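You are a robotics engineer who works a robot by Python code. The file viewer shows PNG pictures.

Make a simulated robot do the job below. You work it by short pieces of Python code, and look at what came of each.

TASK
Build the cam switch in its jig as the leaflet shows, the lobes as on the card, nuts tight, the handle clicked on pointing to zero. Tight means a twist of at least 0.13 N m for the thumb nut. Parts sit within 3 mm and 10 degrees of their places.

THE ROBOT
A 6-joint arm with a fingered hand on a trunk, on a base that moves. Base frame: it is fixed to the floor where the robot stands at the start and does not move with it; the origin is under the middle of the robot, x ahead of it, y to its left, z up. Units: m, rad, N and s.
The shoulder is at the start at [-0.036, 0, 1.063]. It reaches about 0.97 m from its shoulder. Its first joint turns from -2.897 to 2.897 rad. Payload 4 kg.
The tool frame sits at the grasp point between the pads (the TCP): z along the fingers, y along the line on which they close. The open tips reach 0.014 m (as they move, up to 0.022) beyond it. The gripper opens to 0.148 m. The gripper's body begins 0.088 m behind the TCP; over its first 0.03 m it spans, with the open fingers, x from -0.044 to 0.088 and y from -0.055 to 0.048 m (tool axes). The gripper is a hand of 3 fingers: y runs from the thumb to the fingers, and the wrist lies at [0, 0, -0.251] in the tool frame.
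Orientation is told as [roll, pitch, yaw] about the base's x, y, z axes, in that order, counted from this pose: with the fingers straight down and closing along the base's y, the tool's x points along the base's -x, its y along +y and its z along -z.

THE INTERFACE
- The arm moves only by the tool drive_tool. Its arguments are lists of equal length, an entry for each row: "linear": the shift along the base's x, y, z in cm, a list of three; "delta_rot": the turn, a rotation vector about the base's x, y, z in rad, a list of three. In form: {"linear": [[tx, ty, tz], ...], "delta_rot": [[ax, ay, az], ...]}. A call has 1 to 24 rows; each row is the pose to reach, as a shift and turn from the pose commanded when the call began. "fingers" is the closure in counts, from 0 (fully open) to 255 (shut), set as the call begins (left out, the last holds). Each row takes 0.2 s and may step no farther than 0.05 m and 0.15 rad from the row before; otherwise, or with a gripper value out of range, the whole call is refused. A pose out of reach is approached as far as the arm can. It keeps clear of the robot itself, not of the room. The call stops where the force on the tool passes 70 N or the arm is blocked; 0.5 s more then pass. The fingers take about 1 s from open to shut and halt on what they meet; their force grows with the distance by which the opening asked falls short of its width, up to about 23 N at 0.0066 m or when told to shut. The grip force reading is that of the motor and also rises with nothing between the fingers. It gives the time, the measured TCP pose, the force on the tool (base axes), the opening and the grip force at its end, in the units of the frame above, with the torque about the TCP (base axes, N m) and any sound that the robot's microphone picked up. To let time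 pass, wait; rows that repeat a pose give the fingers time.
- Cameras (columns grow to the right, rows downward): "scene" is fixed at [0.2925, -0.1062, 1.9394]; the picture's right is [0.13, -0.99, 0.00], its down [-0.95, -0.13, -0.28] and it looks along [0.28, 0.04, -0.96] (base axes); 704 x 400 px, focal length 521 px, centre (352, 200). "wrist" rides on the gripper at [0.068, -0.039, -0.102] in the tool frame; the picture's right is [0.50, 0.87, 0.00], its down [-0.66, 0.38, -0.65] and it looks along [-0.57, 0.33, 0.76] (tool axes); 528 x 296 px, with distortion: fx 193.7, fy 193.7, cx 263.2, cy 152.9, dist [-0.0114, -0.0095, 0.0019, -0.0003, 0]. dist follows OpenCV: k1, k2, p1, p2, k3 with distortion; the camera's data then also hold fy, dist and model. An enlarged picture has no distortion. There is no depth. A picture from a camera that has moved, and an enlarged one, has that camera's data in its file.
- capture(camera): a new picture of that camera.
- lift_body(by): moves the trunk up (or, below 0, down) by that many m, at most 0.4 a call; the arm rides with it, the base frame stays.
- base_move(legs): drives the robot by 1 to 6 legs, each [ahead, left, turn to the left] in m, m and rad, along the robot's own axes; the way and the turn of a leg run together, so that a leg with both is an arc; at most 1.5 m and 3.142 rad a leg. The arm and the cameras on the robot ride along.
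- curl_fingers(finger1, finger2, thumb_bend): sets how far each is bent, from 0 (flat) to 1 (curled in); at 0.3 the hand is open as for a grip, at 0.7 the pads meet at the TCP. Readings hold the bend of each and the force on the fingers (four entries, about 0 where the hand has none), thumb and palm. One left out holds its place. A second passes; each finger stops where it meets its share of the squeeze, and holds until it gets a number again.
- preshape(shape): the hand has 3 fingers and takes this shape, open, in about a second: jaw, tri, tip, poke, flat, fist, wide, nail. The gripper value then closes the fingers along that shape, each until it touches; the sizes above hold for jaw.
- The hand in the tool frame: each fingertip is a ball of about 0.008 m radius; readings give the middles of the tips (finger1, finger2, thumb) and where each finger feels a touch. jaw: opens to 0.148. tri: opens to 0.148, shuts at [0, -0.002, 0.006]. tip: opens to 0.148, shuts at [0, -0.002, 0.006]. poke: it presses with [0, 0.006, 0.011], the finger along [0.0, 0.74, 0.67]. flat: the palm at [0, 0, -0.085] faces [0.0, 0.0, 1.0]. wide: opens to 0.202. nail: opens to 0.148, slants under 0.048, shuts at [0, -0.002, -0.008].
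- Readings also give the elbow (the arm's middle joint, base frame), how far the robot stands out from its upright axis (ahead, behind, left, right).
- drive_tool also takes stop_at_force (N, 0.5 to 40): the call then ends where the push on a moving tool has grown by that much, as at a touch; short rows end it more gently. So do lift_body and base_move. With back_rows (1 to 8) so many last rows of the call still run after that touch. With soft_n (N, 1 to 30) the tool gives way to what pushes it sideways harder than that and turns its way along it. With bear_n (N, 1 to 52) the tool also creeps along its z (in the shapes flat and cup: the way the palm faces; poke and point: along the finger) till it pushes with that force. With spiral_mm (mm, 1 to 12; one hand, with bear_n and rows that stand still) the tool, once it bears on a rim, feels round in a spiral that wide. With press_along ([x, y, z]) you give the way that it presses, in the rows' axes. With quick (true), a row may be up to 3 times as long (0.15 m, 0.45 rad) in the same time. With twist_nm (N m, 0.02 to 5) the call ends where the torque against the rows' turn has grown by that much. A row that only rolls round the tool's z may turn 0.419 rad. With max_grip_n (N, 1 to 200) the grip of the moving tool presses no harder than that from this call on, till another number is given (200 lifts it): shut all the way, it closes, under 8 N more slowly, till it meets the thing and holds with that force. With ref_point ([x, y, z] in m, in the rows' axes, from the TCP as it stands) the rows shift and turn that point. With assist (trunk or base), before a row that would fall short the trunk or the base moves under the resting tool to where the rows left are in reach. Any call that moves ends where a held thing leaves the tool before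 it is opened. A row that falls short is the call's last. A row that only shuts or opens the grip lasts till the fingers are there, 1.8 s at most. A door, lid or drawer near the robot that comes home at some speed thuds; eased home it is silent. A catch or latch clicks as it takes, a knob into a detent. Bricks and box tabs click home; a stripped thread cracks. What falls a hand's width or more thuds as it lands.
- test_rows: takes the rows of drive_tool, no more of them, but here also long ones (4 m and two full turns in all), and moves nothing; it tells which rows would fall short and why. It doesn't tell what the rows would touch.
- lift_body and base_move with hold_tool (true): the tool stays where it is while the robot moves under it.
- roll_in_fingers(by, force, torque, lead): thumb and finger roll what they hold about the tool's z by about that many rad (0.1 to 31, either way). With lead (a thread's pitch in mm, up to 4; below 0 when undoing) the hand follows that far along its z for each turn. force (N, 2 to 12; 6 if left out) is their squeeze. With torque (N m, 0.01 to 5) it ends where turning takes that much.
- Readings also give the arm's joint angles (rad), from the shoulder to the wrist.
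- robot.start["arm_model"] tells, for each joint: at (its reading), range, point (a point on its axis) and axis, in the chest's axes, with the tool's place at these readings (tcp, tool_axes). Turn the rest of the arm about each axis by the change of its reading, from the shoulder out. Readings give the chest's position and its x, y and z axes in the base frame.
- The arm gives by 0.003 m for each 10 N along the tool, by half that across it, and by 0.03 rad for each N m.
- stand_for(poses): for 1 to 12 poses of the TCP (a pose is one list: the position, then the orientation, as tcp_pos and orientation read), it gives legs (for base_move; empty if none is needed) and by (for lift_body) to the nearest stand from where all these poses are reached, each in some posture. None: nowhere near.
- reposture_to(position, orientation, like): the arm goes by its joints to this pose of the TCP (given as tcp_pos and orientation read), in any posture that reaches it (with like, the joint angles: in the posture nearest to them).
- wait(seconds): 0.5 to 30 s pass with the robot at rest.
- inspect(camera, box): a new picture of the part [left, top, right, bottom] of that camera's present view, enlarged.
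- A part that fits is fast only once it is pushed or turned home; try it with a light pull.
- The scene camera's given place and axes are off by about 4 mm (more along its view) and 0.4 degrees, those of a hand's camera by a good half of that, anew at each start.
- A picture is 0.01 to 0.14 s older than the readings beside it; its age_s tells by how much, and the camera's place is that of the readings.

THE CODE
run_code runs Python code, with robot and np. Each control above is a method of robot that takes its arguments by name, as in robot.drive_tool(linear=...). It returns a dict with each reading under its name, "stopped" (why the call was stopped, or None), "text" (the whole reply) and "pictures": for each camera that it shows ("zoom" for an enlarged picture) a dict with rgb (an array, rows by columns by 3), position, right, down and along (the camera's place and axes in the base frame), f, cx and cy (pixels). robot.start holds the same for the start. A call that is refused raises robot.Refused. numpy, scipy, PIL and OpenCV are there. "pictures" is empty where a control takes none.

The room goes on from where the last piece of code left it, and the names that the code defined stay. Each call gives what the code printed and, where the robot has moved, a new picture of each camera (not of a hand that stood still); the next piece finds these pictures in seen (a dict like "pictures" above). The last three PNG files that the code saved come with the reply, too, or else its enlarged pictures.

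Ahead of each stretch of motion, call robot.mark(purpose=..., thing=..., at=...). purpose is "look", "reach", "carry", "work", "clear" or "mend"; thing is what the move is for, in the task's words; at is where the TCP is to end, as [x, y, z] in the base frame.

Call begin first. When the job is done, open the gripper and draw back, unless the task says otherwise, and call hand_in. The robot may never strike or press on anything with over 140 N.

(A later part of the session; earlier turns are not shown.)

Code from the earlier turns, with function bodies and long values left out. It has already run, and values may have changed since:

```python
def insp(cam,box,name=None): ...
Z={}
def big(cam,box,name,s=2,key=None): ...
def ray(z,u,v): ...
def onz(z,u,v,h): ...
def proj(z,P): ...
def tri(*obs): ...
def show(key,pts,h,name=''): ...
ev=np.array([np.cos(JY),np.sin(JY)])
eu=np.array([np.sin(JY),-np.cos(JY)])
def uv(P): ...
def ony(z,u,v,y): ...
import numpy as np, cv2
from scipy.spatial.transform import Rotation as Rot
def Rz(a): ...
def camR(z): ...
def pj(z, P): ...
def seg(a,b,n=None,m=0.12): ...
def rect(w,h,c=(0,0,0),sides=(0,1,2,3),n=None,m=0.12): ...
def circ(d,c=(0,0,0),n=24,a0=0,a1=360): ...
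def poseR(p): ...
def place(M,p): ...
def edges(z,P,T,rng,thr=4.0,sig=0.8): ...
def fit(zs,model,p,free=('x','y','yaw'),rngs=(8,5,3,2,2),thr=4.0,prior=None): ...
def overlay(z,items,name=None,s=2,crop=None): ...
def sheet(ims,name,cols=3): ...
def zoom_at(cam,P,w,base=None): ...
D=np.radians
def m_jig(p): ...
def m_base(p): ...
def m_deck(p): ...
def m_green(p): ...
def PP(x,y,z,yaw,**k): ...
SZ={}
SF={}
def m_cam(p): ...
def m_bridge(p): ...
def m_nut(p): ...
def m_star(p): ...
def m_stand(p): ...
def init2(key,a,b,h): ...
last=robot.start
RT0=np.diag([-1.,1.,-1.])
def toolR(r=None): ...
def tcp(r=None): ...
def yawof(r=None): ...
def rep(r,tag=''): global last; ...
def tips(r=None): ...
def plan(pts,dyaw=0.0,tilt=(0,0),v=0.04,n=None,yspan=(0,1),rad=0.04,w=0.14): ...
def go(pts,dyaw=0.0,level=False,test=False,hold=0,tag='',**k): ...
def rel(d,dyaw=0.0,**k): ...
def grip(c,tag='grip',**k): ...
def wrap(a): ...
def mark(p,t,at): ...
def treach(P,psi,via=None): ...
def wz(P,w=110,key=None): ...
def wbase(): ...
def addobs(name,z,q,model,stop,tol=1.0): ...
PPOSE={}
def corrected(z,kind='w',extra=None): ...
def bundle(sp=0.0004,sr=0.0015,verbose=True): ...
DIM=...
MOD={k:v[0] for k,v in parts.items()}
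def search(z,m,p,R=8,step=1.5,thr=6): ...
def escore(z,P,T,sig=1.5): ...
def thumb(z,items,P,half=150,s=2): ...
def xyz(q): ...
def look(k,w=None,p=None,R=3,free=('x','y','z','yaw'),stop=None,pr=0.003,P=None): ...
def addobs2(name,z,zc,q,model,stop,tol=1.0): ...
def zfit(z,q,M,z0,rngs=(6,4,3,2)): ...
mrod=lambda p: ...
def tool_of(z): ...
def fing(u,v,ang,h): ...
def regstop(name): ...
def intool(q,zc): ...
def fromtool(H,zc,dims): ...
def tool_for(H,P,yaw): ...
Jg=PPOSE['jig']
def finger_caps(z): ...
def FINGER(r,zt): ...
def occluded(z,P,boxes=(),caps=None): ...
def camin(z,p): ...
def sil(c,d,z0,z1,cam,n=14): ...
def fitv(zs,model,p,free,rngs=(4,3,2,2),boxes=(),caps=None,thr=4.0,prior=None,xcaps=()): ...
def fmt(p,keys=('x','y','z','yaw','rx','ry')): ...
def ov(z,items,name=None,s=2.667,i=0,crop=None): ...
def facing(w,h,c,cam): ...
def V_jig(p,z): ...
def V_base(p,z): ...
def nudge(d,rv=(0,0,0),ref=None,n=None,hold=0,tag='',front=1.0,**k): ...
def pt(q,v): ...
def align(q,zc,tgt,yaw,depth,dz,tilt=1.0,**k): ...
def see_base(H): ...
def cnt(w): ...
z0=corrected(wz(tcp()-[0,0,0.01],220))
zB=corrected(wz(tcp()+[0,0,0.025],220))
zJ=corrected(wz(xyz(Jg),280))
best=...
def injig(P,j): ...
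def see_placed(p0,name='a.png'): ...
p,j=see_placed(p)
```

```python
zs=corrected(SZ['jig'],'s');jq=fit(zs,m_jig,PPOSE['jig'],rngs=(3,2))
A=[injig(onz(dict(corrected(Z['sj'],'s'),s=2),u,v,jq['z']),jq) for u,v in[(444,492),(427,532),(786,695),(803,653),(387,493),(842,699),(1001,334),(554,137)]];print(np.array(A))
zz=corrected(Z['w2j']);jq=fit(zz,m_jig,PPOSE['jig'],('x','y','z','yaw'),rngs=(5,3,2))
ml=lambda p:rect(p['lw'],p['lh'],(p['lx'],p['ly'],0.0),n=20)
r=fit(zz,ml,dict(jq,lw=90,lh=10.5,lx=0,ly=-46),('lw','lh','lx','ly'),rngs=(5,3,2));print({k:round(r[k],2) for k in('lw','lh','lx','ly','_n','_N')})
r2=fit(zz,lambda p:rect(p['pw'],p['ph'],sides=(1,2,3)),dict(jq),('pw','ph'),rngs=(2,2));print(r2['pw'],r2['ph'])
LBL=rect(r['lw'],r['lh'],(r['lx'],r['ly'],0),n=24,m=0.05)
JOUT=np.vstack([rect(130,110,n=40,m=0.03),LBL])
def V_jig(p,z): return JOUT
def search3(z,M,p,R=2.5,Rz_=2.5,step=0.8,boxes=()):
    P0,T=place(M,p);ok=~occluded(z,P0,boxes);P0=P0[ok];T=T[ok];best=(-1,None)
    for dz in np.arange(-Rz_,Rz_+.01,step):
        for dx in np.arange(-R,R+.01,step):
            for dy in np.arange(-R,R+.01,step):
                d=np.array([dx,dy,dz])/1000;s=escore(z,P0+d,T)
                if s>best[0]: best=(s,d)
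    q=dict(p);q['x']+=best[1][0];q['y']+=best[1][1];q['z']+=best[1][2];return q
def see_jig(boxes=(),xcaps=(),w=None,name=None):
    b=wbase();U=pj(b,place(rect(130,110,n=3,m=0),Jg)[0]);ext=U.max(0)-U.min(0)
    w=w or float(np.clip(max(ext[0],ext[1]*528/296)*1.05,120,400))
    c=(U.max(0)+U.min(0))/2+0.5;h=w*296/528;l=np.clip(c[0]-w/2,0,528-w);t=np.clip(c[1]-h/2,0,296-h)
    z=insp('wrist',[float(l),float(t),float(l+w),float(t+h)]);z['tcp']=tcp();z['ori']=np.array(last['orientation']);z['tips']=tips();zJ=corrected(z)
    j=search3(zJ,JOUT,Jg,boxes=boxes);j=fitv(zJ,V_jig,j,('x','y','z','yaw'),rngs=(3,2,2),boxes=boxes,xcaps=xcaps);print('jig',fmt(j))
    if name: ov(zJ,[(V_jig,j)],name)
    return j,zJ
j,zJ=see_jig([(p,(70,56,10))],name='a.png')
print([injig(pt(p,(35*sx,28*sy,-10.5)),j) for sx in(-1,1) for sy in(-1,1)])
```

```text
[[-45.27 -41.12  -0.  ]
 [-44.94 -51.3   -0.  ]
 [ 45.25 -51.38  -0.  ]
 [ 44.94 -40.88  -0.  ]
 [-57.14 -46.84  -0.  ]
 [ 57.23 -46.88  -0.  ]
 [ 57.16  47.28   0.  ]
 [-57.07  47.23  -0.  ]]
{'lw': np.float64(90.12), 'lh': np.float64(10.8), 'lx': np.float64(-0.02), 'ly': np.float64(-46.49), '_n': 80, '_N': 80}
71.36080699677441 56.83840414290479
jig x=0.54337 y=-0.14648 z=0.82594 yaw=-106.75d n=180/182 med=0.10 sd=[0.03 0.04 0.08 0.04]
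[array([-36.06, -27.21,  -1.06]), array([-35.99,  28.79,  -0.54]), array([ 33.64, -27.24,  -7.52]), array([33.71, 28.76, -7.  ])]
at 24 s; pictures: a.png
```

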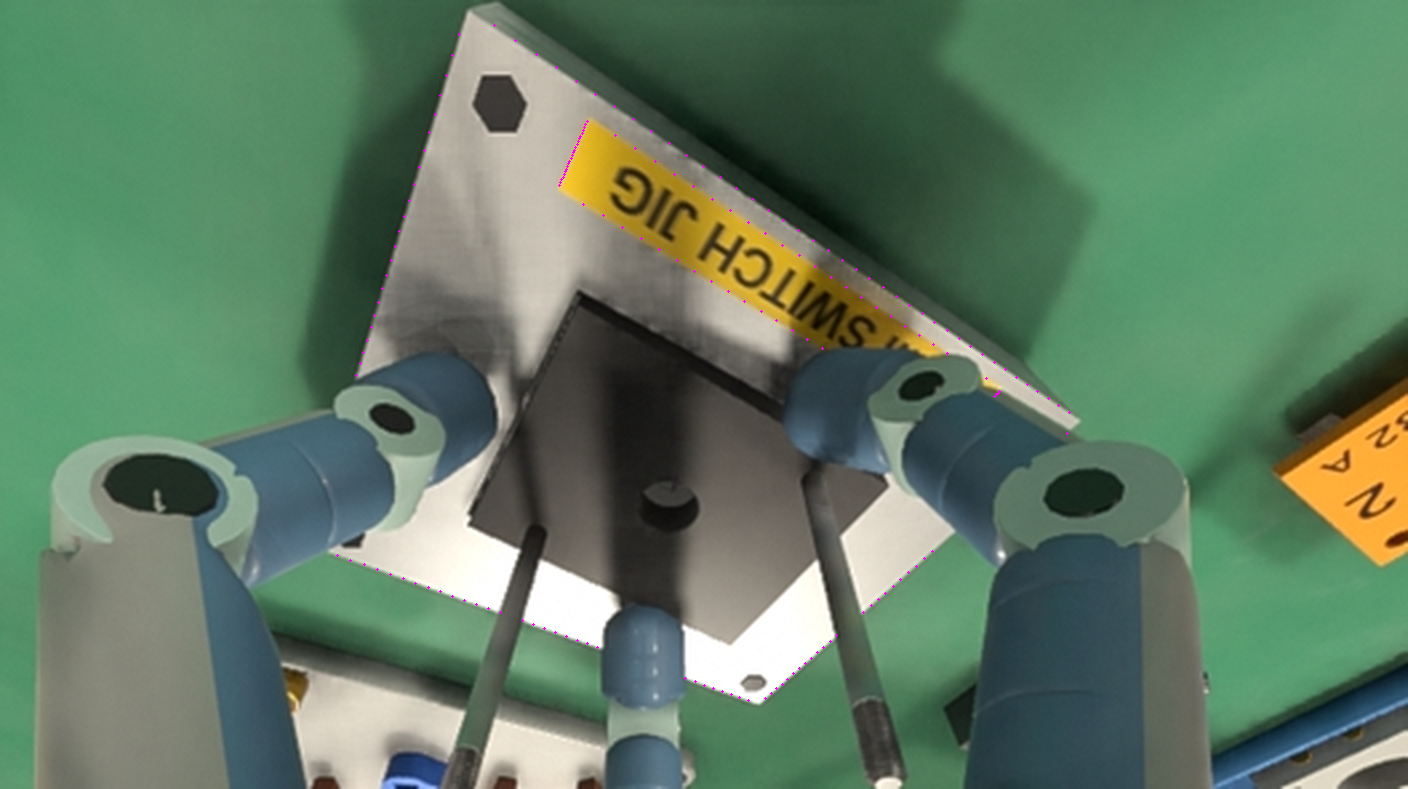

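```python
nudge(np.r_[eu*0.0019,0.0002],n=3)
rep(robot.drive_tool(linear=[[0,0,0]],delta_rot=[[0,0,0]],fingers=cnt(0.076)),'open')
def see_placed(name='a.png'):
    z0=corrected(wz(tcp()-[0,0,0.01],220));zB=corrected(wz(tcp()+[0,0,0.025],220))
    j,zJ=see_jig([(dict(Jg,z=Jg['z']+0.005),(70,56,10))])
    best=None
    for tl,dz in((5,7),(0,4.3)):
      for du in(-1,0,0.5):
        rv=np.r_[ev,0]*D(tl)
        p=dict(DIM['base'],x=j['x']+eu[0]*du/1000,y=j['y']+eu[1]*du/1000,z=j['z']+dz/1000,yaw=j['yaw'],rd=4.7,rx=rv[0],ry=rv[1])
        p=fitv([z0,zB],V_base,p,('x','y','z','yaw','rx','ry'),rngs=(5,3,2))
        if best is None or p['_n']>best['_n']: best=p
    p=best;print(fmt(p))
    print(injig(xyz(p),j),[injig(pt(p,(35*sx,28*sy,-10)),j) for sx in(-1,1) for sy in(-1,1)])
    ov(z0,[(V_base,p)],name);return p,j
p,j=see_placed()
```

```text
nudge mm [-0.56 -1.82  0.2 ] deg [0. 0. 0.]
 t=25.4 stop: stopped in row 3: the held thing left the tool; the commanded pose is now the measured one | tcp [0.5409, -0.1528, 0.8419] ori(deg) [  1.26  -0.57 -17.3 ] F [0.8, 0.7, 0.8] M [0.05, 0.06, 0.0] | w 0.0539 gf 0.6 ff [0.8, 0.1, 0.0, 0.0, 0.1, 0.1] J7 -1.285
   > touch: [[0.0391, 0.0134, 0.0144], -, -]
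   > joints allow a turn about the tool's z of: [4.189, -1.745]
   > stopped in row 3: the held thing left the tool; the commanded pose is now the measured one
open t=26.3 stop: None | tcp [0.5409, -0.1528, 0.8419] ori(deg) [  1.15  -0.57 -17.3 ] F [-0.4, -0.5, 1.1] M [-0.02, -0.03, 0.0] | w 0.0764 gf 0.0 ff [0.1, 0.0, 0.0, 0.1, 0.8, 0.1] J7 -1.278
   > mean force: [-0.04, -0.01, 1.18]
   > touch: [-, -, [0.0044, -0.0494, 0.0142]]
   > joints allow a turn about the tool's z of: [4.189, -1.745]
jig x=0.54267 y=-0.14733 z=0.82527 yaw=-106.72d n=166/169 med=0.10 sd=[0.03 0.05 0.08 0.06]
x=0.54265 y=-0.14786 z=0.82970 yaw=-106.70d rx=-0.08d ry=0.25d n=300/340 med=0.18 sd=[0.04 0.03 0.05 0.08 0.04 0.04]
[0.51 0.14 4.43] [array([-34.45, -27.91,  -5.55]), array([-34.47,  28.09,  -5.76]), array([ 35.55, -27.89,  -5.37]), array([35.53, 28.11, -5.58])]
at 26 s; pictures: scene, wrist, a.png
```

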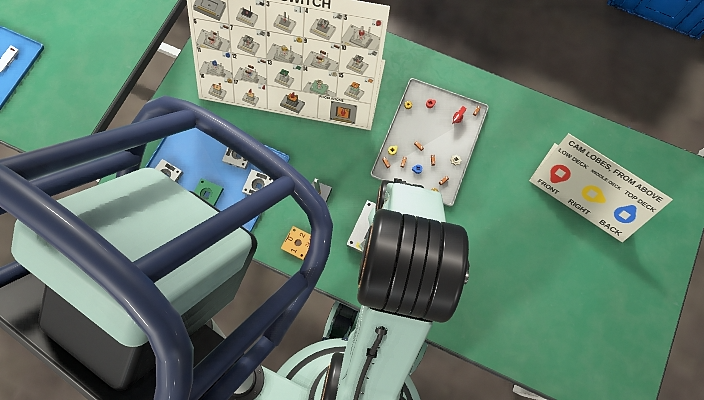

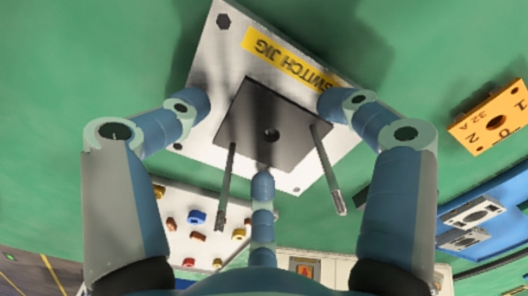

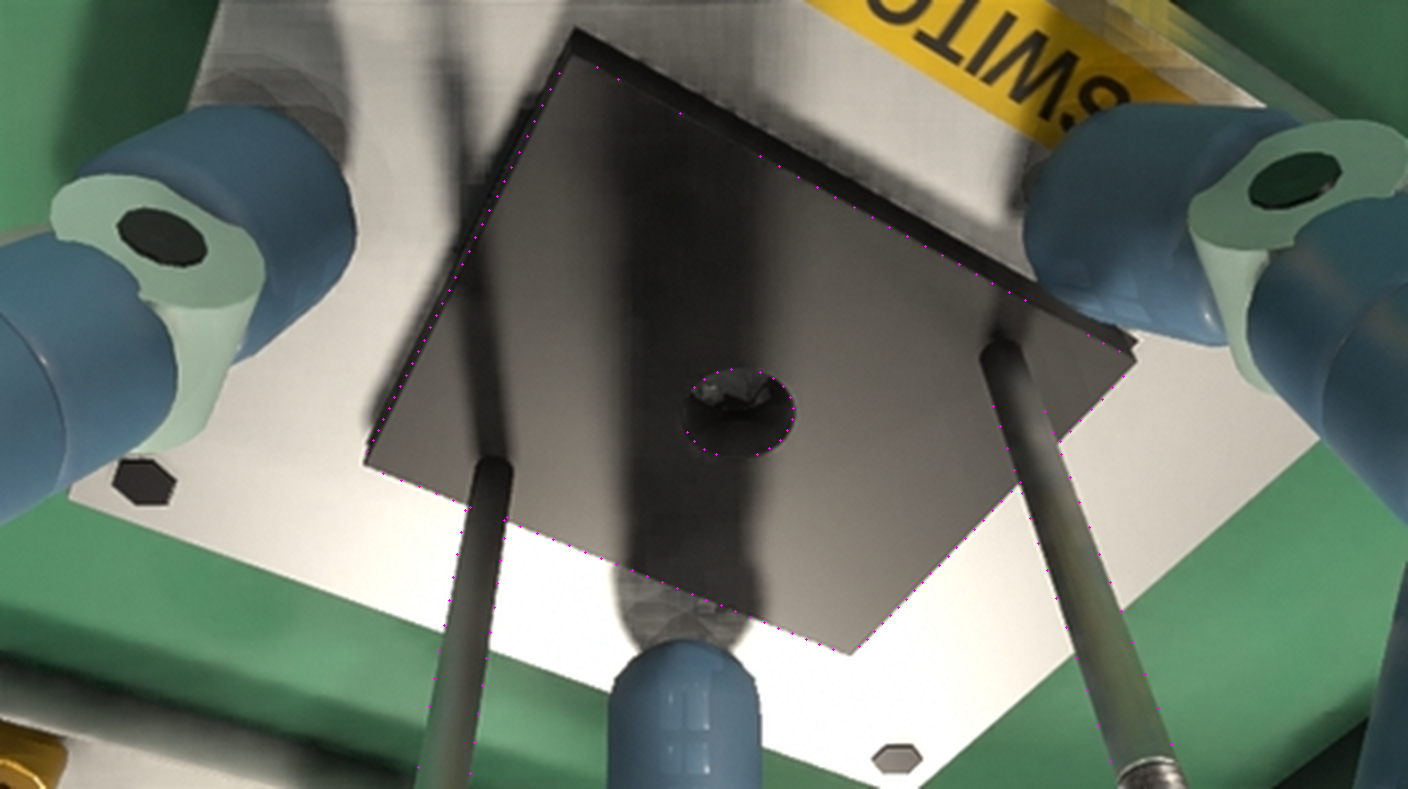

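```python
BASEOFF=np.array([0.5,0.14])
zs=corrected(SZ['stand'],'s');zw=corrected(Z['w0b'])
st=dict(PPOSE['stand']);P=onz(dict(corrected(Z['sc'],'s'),s=2),712,117,0.905);print('top',P)
print(tri((dict(corrected(Z['sc'],'s'),s=2),712,117),(dict(zw,s=2.6667),397,599)))
print(tri((dict(corrected(Z['sc'],'s'),s=2),776,309),(dict(zw,s=2.6667),371,279)))
# the other small parts, from the scene pictures with the adjusted camera
for k,h in [('stand',0.816),('nut1',0.8135),('nut2',0.8135)]+[('br%d'%i,0.8125) for i in range(1,7)]:
    zs=corrected(SZ[k],'s');u=pj(SZ[k],xyz(SF[k]))[0];P=onz(zs,u[0],u[1],h)
    q=fit(zs,MOD[k],dict(PPOSE[k],x=P[0],y=P[1],z=h),('x','y') if 'nut' in k else('x','y','yaw'),rngs=(2,1.5));PPOSE[k].update({a:q[a] for a in('x','y','z','yaw')});print(k,fmt(q))
S=PPOSE['stand']
mark('clear','base plate',[0.545,-0.148,0.925])
p0=tcp();go([[p0[0],p0[1],0.915]],level=True,n=3)
tg=[S['x'],S['y'],0.925]
mark('reach','shaft',tg)
p0=tcp();go([[p0[0]+0.01,p0[1]+0.02,0.94],[tg[0],tg[1],0.94],tg],dyaw=wrap(S['yaw']+np.pi/2-yawof()),fingers=cnt(0.024),rad=0.02)
print(tips())
z=corrected(wz([S['x'],S['y'],0.87],200));overlay(z,[(m_stand,S)],'a.png',s=2.667)
```

```text
top [0.6192 0.0098 0.905 ]
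(array([0.6198, 0.0098, 0.9035]), [np.float64(0.0001797133568754763), np.float64(0.00017971335687549527)])
(array([ 0.5915, -0.0075,  0.8157]), [np.float64(0.0002530129909837998), np.float64(0.00025301299098400676)])
stand x=0.61954 y=0.01021 z=0.81600 yaw=-103.47d n=88/120 med=0.22 sd=
nut1 x=0.65837 y=-0.24851 z=0.81350 yaw=0.00d n=41/52 med=0.38 sd=
nut2 x=0.86630 y=-0.16759 z=0.81350 yaw=0.00d n=41/52 med=0.39 sd=
br1 x=0.71497 y=-0.13278 z=0.81250 yaw=-144.35d n=60/72 med=0.20 sd=
br2 x=0.72188 y=-0.17185 z=0.81250 yaw=170.57d n=66/72 med=0.14 sd=
br3 x=0.76667 y=-0.20324 z=0.81250 yaw=-129.07d n=71/72 med=0.18 sd=
br4 x=0.73592 y=-0.23919 z=0.81250 yaw=-170.20d n=59/72 med=0.20 sd=
br5 x=0.68991 y=-0.26779 z=0.81250 yaw=137.46d n=71/72 med=0.12 sd=
br6 x=0.87445 y=-0.33014 z=0.81250 yaw=156.34d n=61/72 med=0.28 sd=
 t=27.3 stop: None | tcp [0.5421, -0.1543, 0.9155] ori(deg) [  0.23   0.06 -17.25] F [-0.1, -0.2, 0.2] M [0.03, 0.0, 0.0] | w 0.0764 gf 0.1 ff [0.0, 0.1, 0.1, 0.0, 0.0, 0.0] J7 -1.265
   > joints allow a turn about the tool's z of: [4.189, -1.745]
 t=29.2 stop: None | tcp [0.6197, 0.0115, 0.9235] ori(deg) [ -0.11   0.   -13.35] F [-0.8, 0.3, -0.6] M [0.02, 0.0, -0.02] | w 0.0238 gf 0.1 ff [0.1, 0.1, 0.0, 0.0, 0.1, 0.1] J7 -0.834
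   > joints allow a turn about the tool's z of: [3.84, -2.094]
[[ 16.8  10.3   6. ]
 [-16.6  10.7   6.9]
 [ -0.1 -19.3   6.1]]
at 29 s; pictures: scene, wrist, a.png
```

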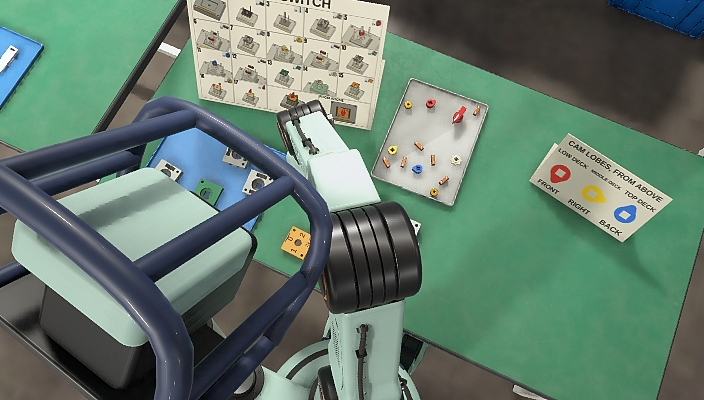

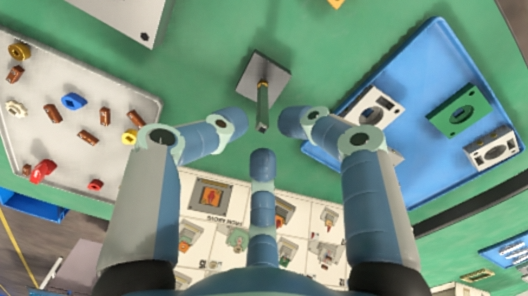

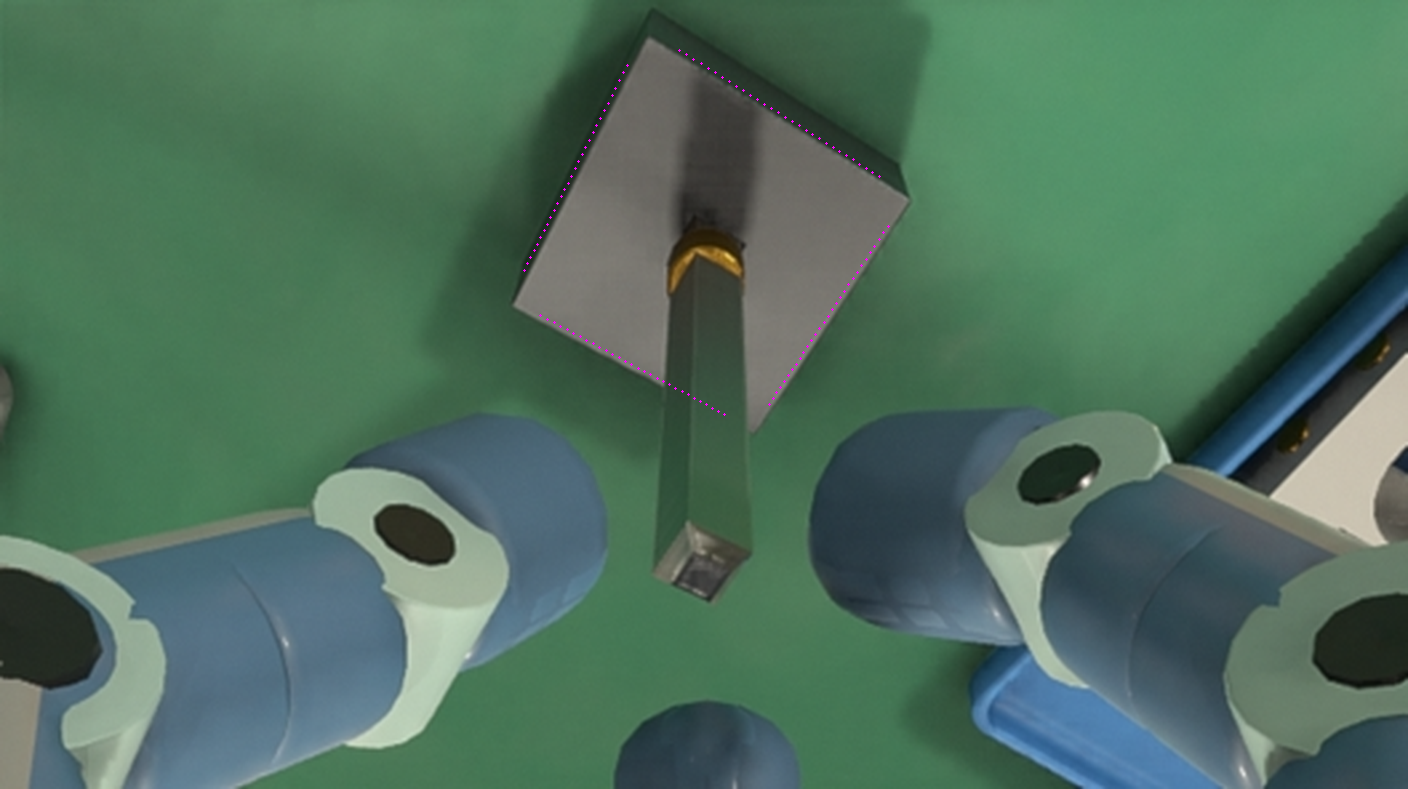

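```python
def shift(z,d):
    o=dict(z);o['position']=np.array(z['position'])+d;return o
def V_stand(p,z): return rect(p.get('W',45.6),p.get('W',45.6),m=0.05)
zw=corrected(wz([S['x'],S['y'],0.865],170))
zs=corrected(SZ['shaft'],'s')
qs=fitv(zs,V_stand,dict(S,W=45.6),('x','y','yaw','W'),caps=[],rngs=(4,3,2));print(fmt(qs),qs['W'])
qw=fitv(zw,V_stand,search3(zw,rect(45.6,45.6),qs,step=0.5,R=2,Rz_=2),('x','y','z','yaw'),rngs=(3,2,2));print(fmt(qw))
zw2=shift(zw,xyz(qs)-xyz(qw))
def vedges(a,z0,z1,cam,n=24):
    o=[]
    for sx in(-1,1):
        for sy in(-1,1):
            f1=sx*cam[0]>a/2;f2=sy*cam[1]>a/2
            if f1!=f2: o.append(seg((sx*a/2,sy*a/2,z0),(sx*a/2,sy*a/2,z1),n,0))
            elif f1 and f2: o.append(seg((sx*(a/2-.05),sy*(a/2-.05),z0),(sx*(a/2-.05),sy*(a/2-.05),z1),n//3,0))
    return np.vstack(o) if o else np.zeros((0,6))
def V_shaft(p,z):
    cam=p['_cam'][id(z)] if '_cam' in p else camin(z,p)
    return np.vstack([vedges(p.get('a',7.9),-5,-p.get('len',74),cam),rect(p.get('t',5),p.get('t',5),n=6,m=0.2),rect(p.get('a',7.9),p.get('a',7.9),(0,0,-p.get('ch',3)),n=8,sides=facing(8,8,(0,0),cam))])
sh=dict(x=0.6196,y=0.0099,z=0.9038,yaw=S['yaw'],a=7.9,t=5,ch=3,rx=0,ry=0)
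sh=fitv([zs,zw2],V_shaft,sh,('x','y','z','yaw','rx','ry'),caps=[],rngs=(5,3,2));print(fmt(sh))
sh=fitv([zs,zw2],V_shaft,sh,('x','y','z','yaw','rx','ry','a','t','ch'),caps=[],rngs=(2,2));print(fmt(sh,('x','y','z','yaw','rx','ry','a','t','ch')))
zt=shift(corrected(wz(xyz(sh),88)),xyz(qs)-xyz(qw));zb_=shift(corrected(wz(xyz(qs),88)),xyz(qs)-xyz(qw))
ov(zt,[(V_shaft,sh,None)],'a.png');ov(zb_,[(V_shaft,sh,None),(lambda p,z:np.vstack([circ(11.6,(0,0,h)) for h in(-78,-86)]),sh,None)],'b.png')
z0b=corrected(Z['w0b']);overlay(z0b,[place(np.vstack([circ(11.6,(0,0,h),12) for h in(-78,-86)]),sh)[0]],'c.png',s=8,crop=[800,800,1400,1400])
print(intool(sh,zw2))
```

```text
x=0.61952 y=0.00998 z=0.81600 yaw=-102.99d n=89/103 med=0.32 sd=[0.03 0.02 0.07 0.04] 45.55212472662576
x=0.61949 y=0.01052 z=0.81774 yaw=-103.17d n=91/107 med=0.15 sd=[0.08 0.04 0.27 0.12]
x=0.61888 y=0.00985 z=0.90652 yaw=-101.59d rx=-0.01d ry=-0.31d n=119/164 med=0.33 sd=[0.11 0.06 0.24 0.46 0.16 0.44]
x=0.61948 y=0.00999 z=0.90531 yaw=-102.03d rx=-0.21d ry=0.49d a=7.90 t=5.37 ch=1.54 n=145/170 med=0.25 sd=[0.09 0.03 0.21 0.43 0.17 0.49 0.03 0.06 0.14]
(array([-0.0007, -0.0004,  0.0191]), array([[-0.0239, -0.9997, -0.0062],
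       [-0.9997,  0.0239,  0.0019],
       [-0.0017,  0.0062, -1.    ]]))
at 29 s; pictures: a.png, b.png, c.png
```

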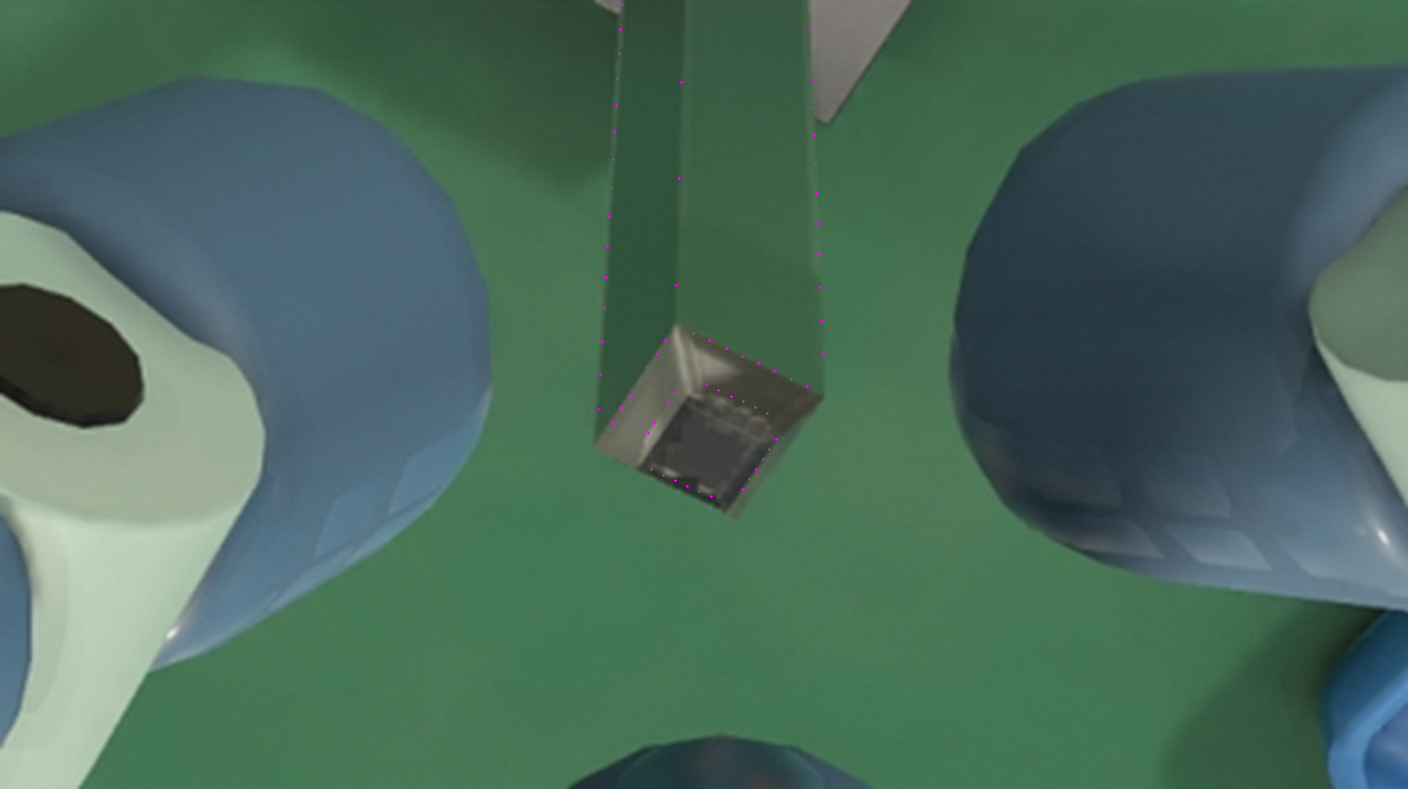

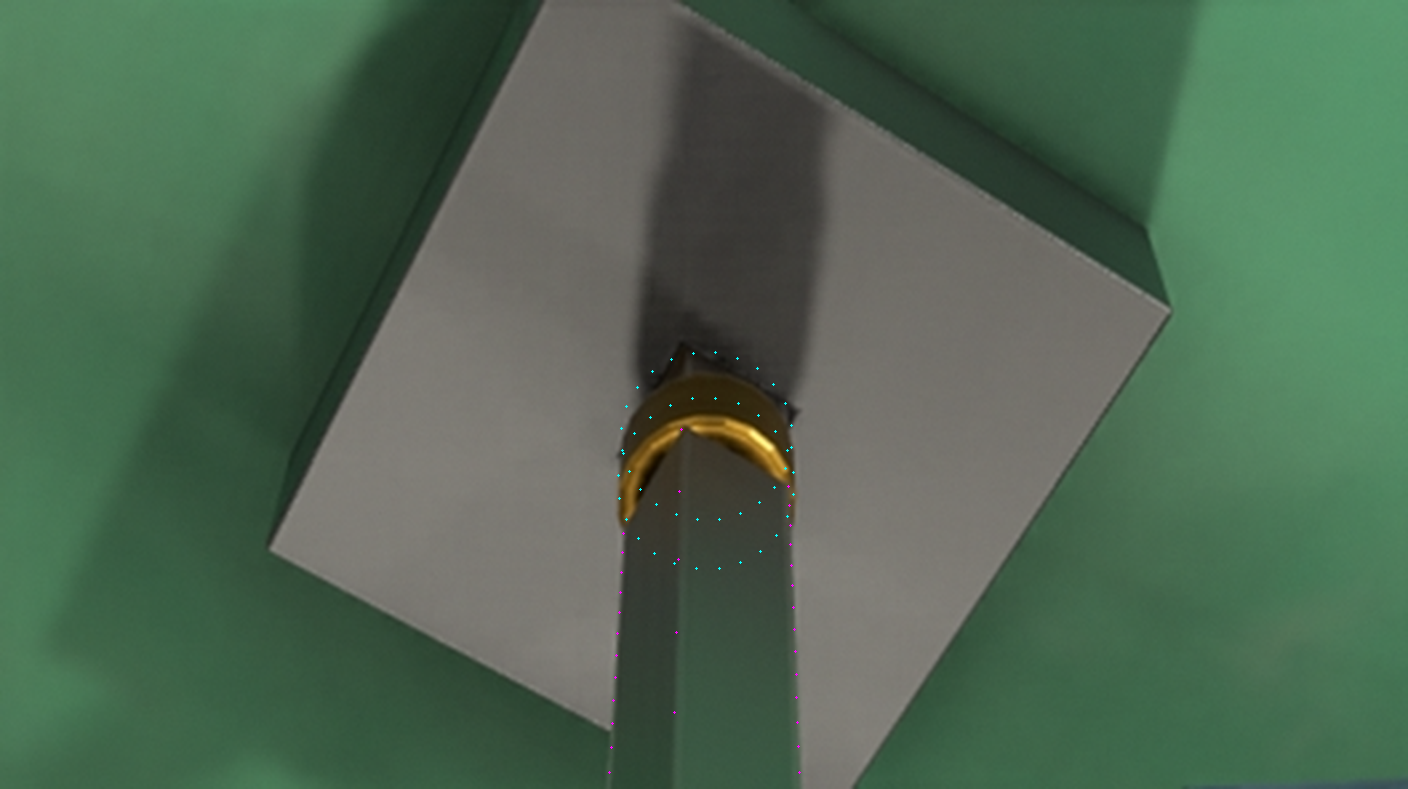

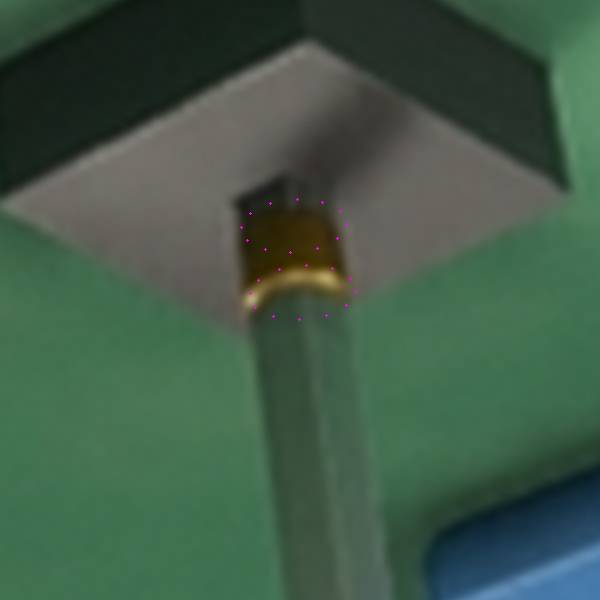

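```python
AX=np.array([0.0004,0.0,0.0])   # the hand's axis in the frame of the pictures
def to_grasp(q,zc,want,psi,**k):
    """move so that the part's top centre comes to 'want' in the tool frame, tool upright at yaw psi"""
    Rt,Ot=tool_of(zc);Rn=Rz(psi)@RT0
    rv=Rot.from_matrix(Rn@Rt.T).as_rotvec()
    if np.linalg.norm(rv[:2])<D(0.3): rv[:2]=0
    d=xyz(q)-Rn@(np.array(want)+AX)-Ot
    return nudge(d,rv,**k)
sh['z']=0.9046;sh['yaw']=D(-102.7)
mark('reach','shaft',[sh['x'],sh['y'],0.9015])
to_grasp(sh,zw2,[0,0,-0.003],sh['yaw']+np.pi/2,n=3,front=0.67)
grip(255,max_grip_n=12);print(tips())
z=corrected(wz(tcp()-[0,0,0.01],140));overlay(z,[],'a.png',s=2.667)
```

```text
nudge mm [  0.9   -0.65 -22.77] deg [0.  0.  0.7]
 t=30.3 stop: None | tcp [0.619, 0.0109, 0.9007] ori(deg) [  0.11  -0.06 -12.89] F [0.0, -0.3, -0.5] M [0.0, 0.02, 0.04] | w 0.0238 gf 0.1 ff [0.1, 0.1, 0.1, 0.0, 0.0, 0.1] J7 -0.838
   > joints allow a turn about the tool's z of: [3.84, -2.094]
grip t=31.6 stop: None | tcp [0.6189, 0.0109, 0.9005] ori(deg) [  0.11  -0.11 -12.89] F [-0.6, 0.2, 0.1] M [-0.03, 0.0, -0.01] | w 0.0059 gf 12.2 ff [10.5, 9.6, 0.0, 0.1, 8.9, 0.0] J7 -0.838
   > mean force: [-0.28, 0.01, 0.26]
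   > touch: [[0.0045, 0.0039, 0.0049], [-0.0029, 0.0032, 0.006], [-0.0002, -0.0038, 0.0049]]
   > joints allow a turn about the tool's z of: [3.84, -2.094]
[[10.7  6.6  6.4]
 [-7.7  4.5  6.2]
 [ 0.1 -9.5  4.4]]
at 32 s; pictures: scene, wrist, a.png
```

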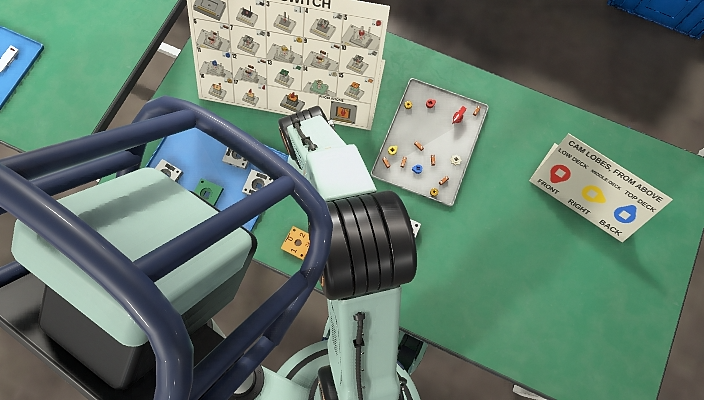

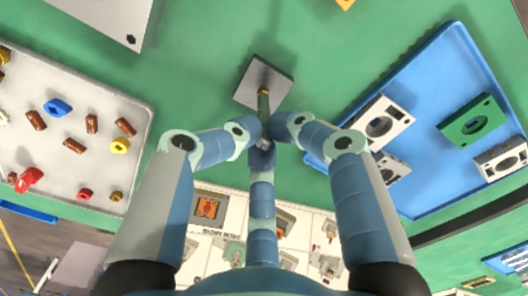

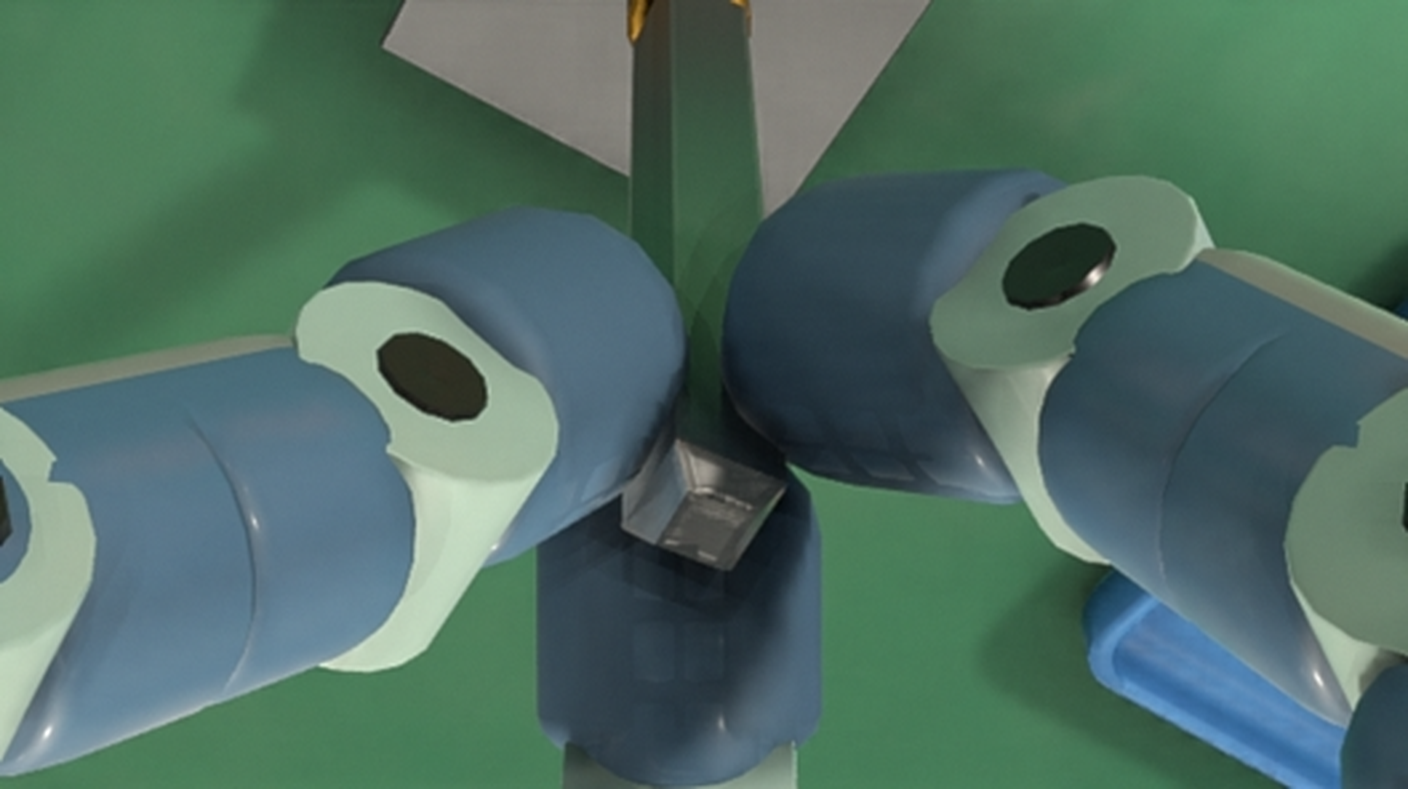

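```python
p0=tcp();tg=np.array([Jg['x'],Jg['y'],0.942])
mark('carry','shaft',[tg[0],tg[1],0.903])
via=tg+np.r_[-eu*0.05+ev*0.02,0.006]
nudge([0,0,0.02],n=4)
p0=tcp();go([[p0[0],p0[1],0.95],via,tg],dyaw=wrap(Jg['yaw']+np.pi/2-yawof()),rad=0.03,v=0.03)
z=corrected(wz(tcp()-[0,0,0.06],150));overlay(z,[],'a.png',s=2.667)
z2=corrected(wz(tcp()-[0,0,0.1],88));overlay(z2,[],'b.png',s=2.667)
```

```text
nudge mm [ 0.  0. 20.] deg [0. 0. 0.]
 t=32.7 stop: None | tcp [0.6198, 0.0086, 0.9216] ori(deg) [  0.11  -0.11 -12.89] F [0.6, 1.0, 0.0] M [-0.02, 0.03, 0.0] | w 0.0059 gf 11.9 ff [10.9, 9.9, 0.1, 0.0, 8.9, 0.0] J7 -0.848
   > touch: [[0.0063, 0.0037, 0.0054], [-0.0027, 0.0039, 0.0058], [-0.0006, -0.0035, 0.0058]]
   > joints allow a turn about the tool's z of: [3.84, -2.094]
 t=35.1 stop: None | tcp [0.5441, -0.1454, 0.941] ori(deg) [  0.11  -0.17 -16.62] F [-0.3, 0.1, 0.8] M [0.01, -0.04, -0.02] | w 0.0059 gf 11.9 ff [12.4, 11.3, 0.0, 0.0, 8.1, 0.1] J7 -1.241
   > touch: [[0.0066, 0.0056, 0.0052], [-0.0019, 0.0034, 0.0053], [0.0002, -0.0032, 0.0052]]
   > joints allow a turn about the tool's z of: [4.189, -1.745]
at 35 s; pictures: scene, wrist, a.png, b.png
```

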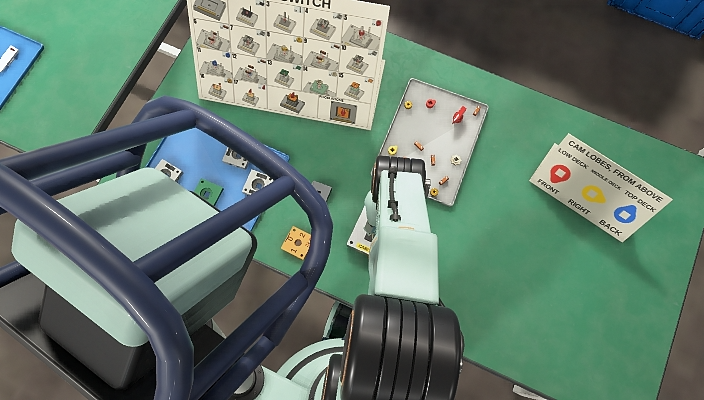

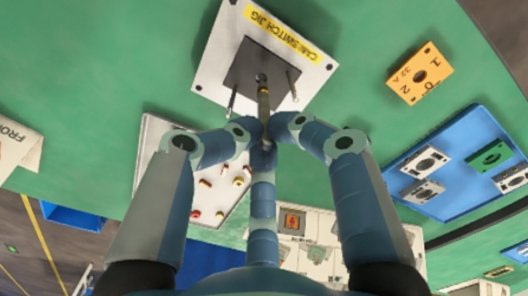

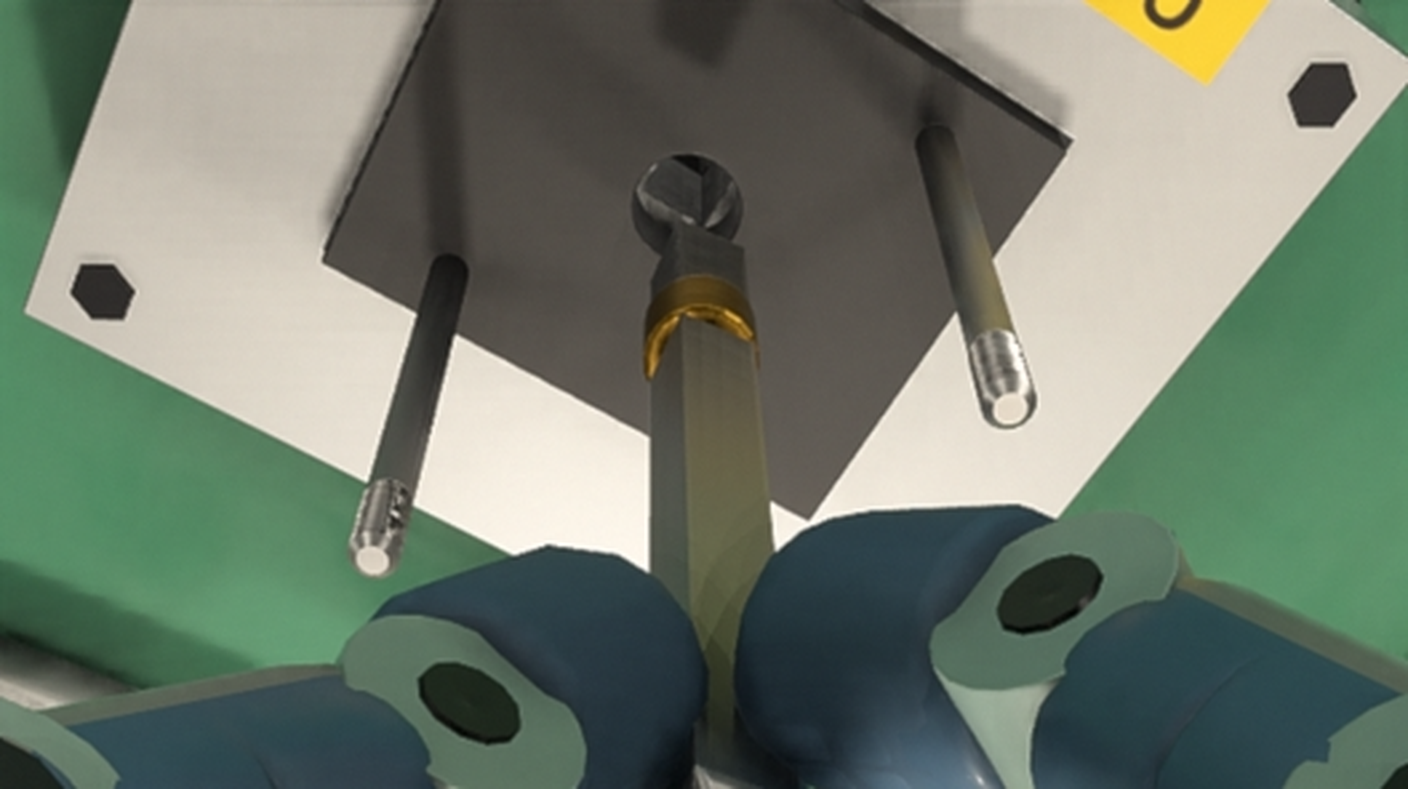

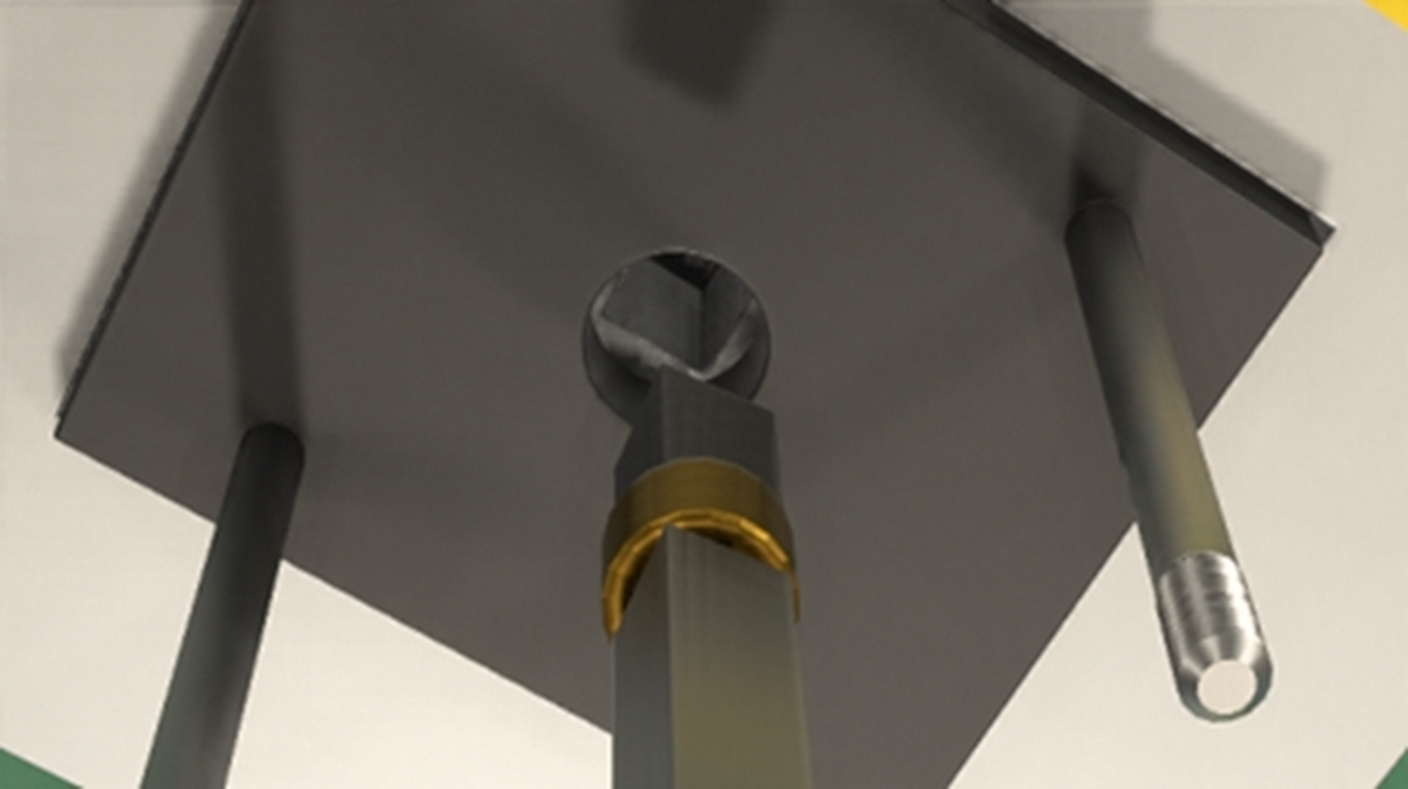

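```python
def near_arc(d,h,cam,half=55,n=14):
    a=np.degrees(np.arctan2(cam[1],cam[0]));return circ(d,(0,0,h),n,a-half,a+half)
def V_shaft(p,z):
    cam=p['cam0'];a=p.get('a',7.9)
    o=[vedges(a,-5,-72,cam),rect(a,a,(0,0,-p['ch']),n=8,sides=facing(8,8,(0,0),cam))]
    if p.get('top'): o.append(rect(p['t'],p['t'],n=6,m=0.2))
    if 'Lc' in p: o+=[near_arc(p['cd'],-p['Lc'],cam),sil((0,0),p['cd'],-p['Lc']+1,-p['Lc']+7,cam,5)]
    if 'Lb' in p: o+=[rect(a,a,(0,0,-p['Lb']),n=8,sides=facing(8,8,(0,0),cam)),vedges(a,-p['Lb']+1,-p['Lb']+7,cam,6)]
    return np.vstack(o)
s0=dict(x=qs['x'],y=qs['y'],z=0.9046,yaw=D(-103),a=7.9,t=5,ch=2.5,rx=0,ry=0,Lc=83,cd=11.4);s0['cam0']=camin(zt,s0)
s0=fitv([zt,zb_],V_shaft,s0,('x','y','yaw','a','ch','Lc','cd'),caps=[],rngs=(6,4,3,2),thr=2);print(fmt(s0,('x','y','z','yaw','a','ch','Lc','cd')))
ov(zb_,[(V_shaft,s0)],'a.png',i=1)
j,zJ=see_jig([(dict(Jg,z=Jg['z']+0.004),(70,56,10))])
zT=corrected(wz(tcp(),88));zM=corrected(wz(tcp()-[0,0,0.07],88))
Rt,Ot=tool_of(zT);P=Ot+Rt@np.array([0.001,0,-0.003])
best=None
for dy in(-12,-6,0,6,12):
  for rx in(-1,0,1):
    s1=dict(s0,x=P[0],y=P[1],z=P[2],yaw=j['yaw']+D(dy),rx=D(rx),ry=0);s1['cam0']=camin(zT,s1)
    s1=fitv([zT,zM],V_shaft,s1,('x','y','yaw','rx','ry'),rngs=(12,8,5,3,2),thr=2)
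    if best is None or s1['_n']>best['_n']: best=s1
s1=best;print(fmt(s1),np.degrees(s1['yaw']-j['yaw']))
ov(zT,[(V_shaft,s1)],'b.png');ov(zM,[(V_shaft,s1)],'c.png',i=1)
print('top',injig(xyz(s1),j),'bottom',injig(pt(s1,(0,0,-100)),j),intool(s1,zT)[0])
```

```text
x=0.54314 y=-0.01191 z=0.90460 yaw=-103.61d a=0.09 ch=-119.33 Lc=-118.37 cd=0.13 n=29/31 med=0.11 sd=[2.11 0.6  0.55 0.22 3.32 5.62 0.3 ]
jig x=0.54328 y=-0.14687 z=0.82612 yaw=-106.77d n=214/219 med=0.08 sd=[0.03 0.04 0.11 0.04]
x=0.37313 y=-0.19040 z=0.94547 yaw=57.30d rx=15.44d ry=-61.95d n=0/0 med=nan sd= 164.072077700238
top [  90.76 -150.36  119.35] bottom [ 44.86 -73.22  75.27] [ 0.1518 -0.0918 -0.0036]
at 35 s; pictures: a.png, b.png, c.png
```

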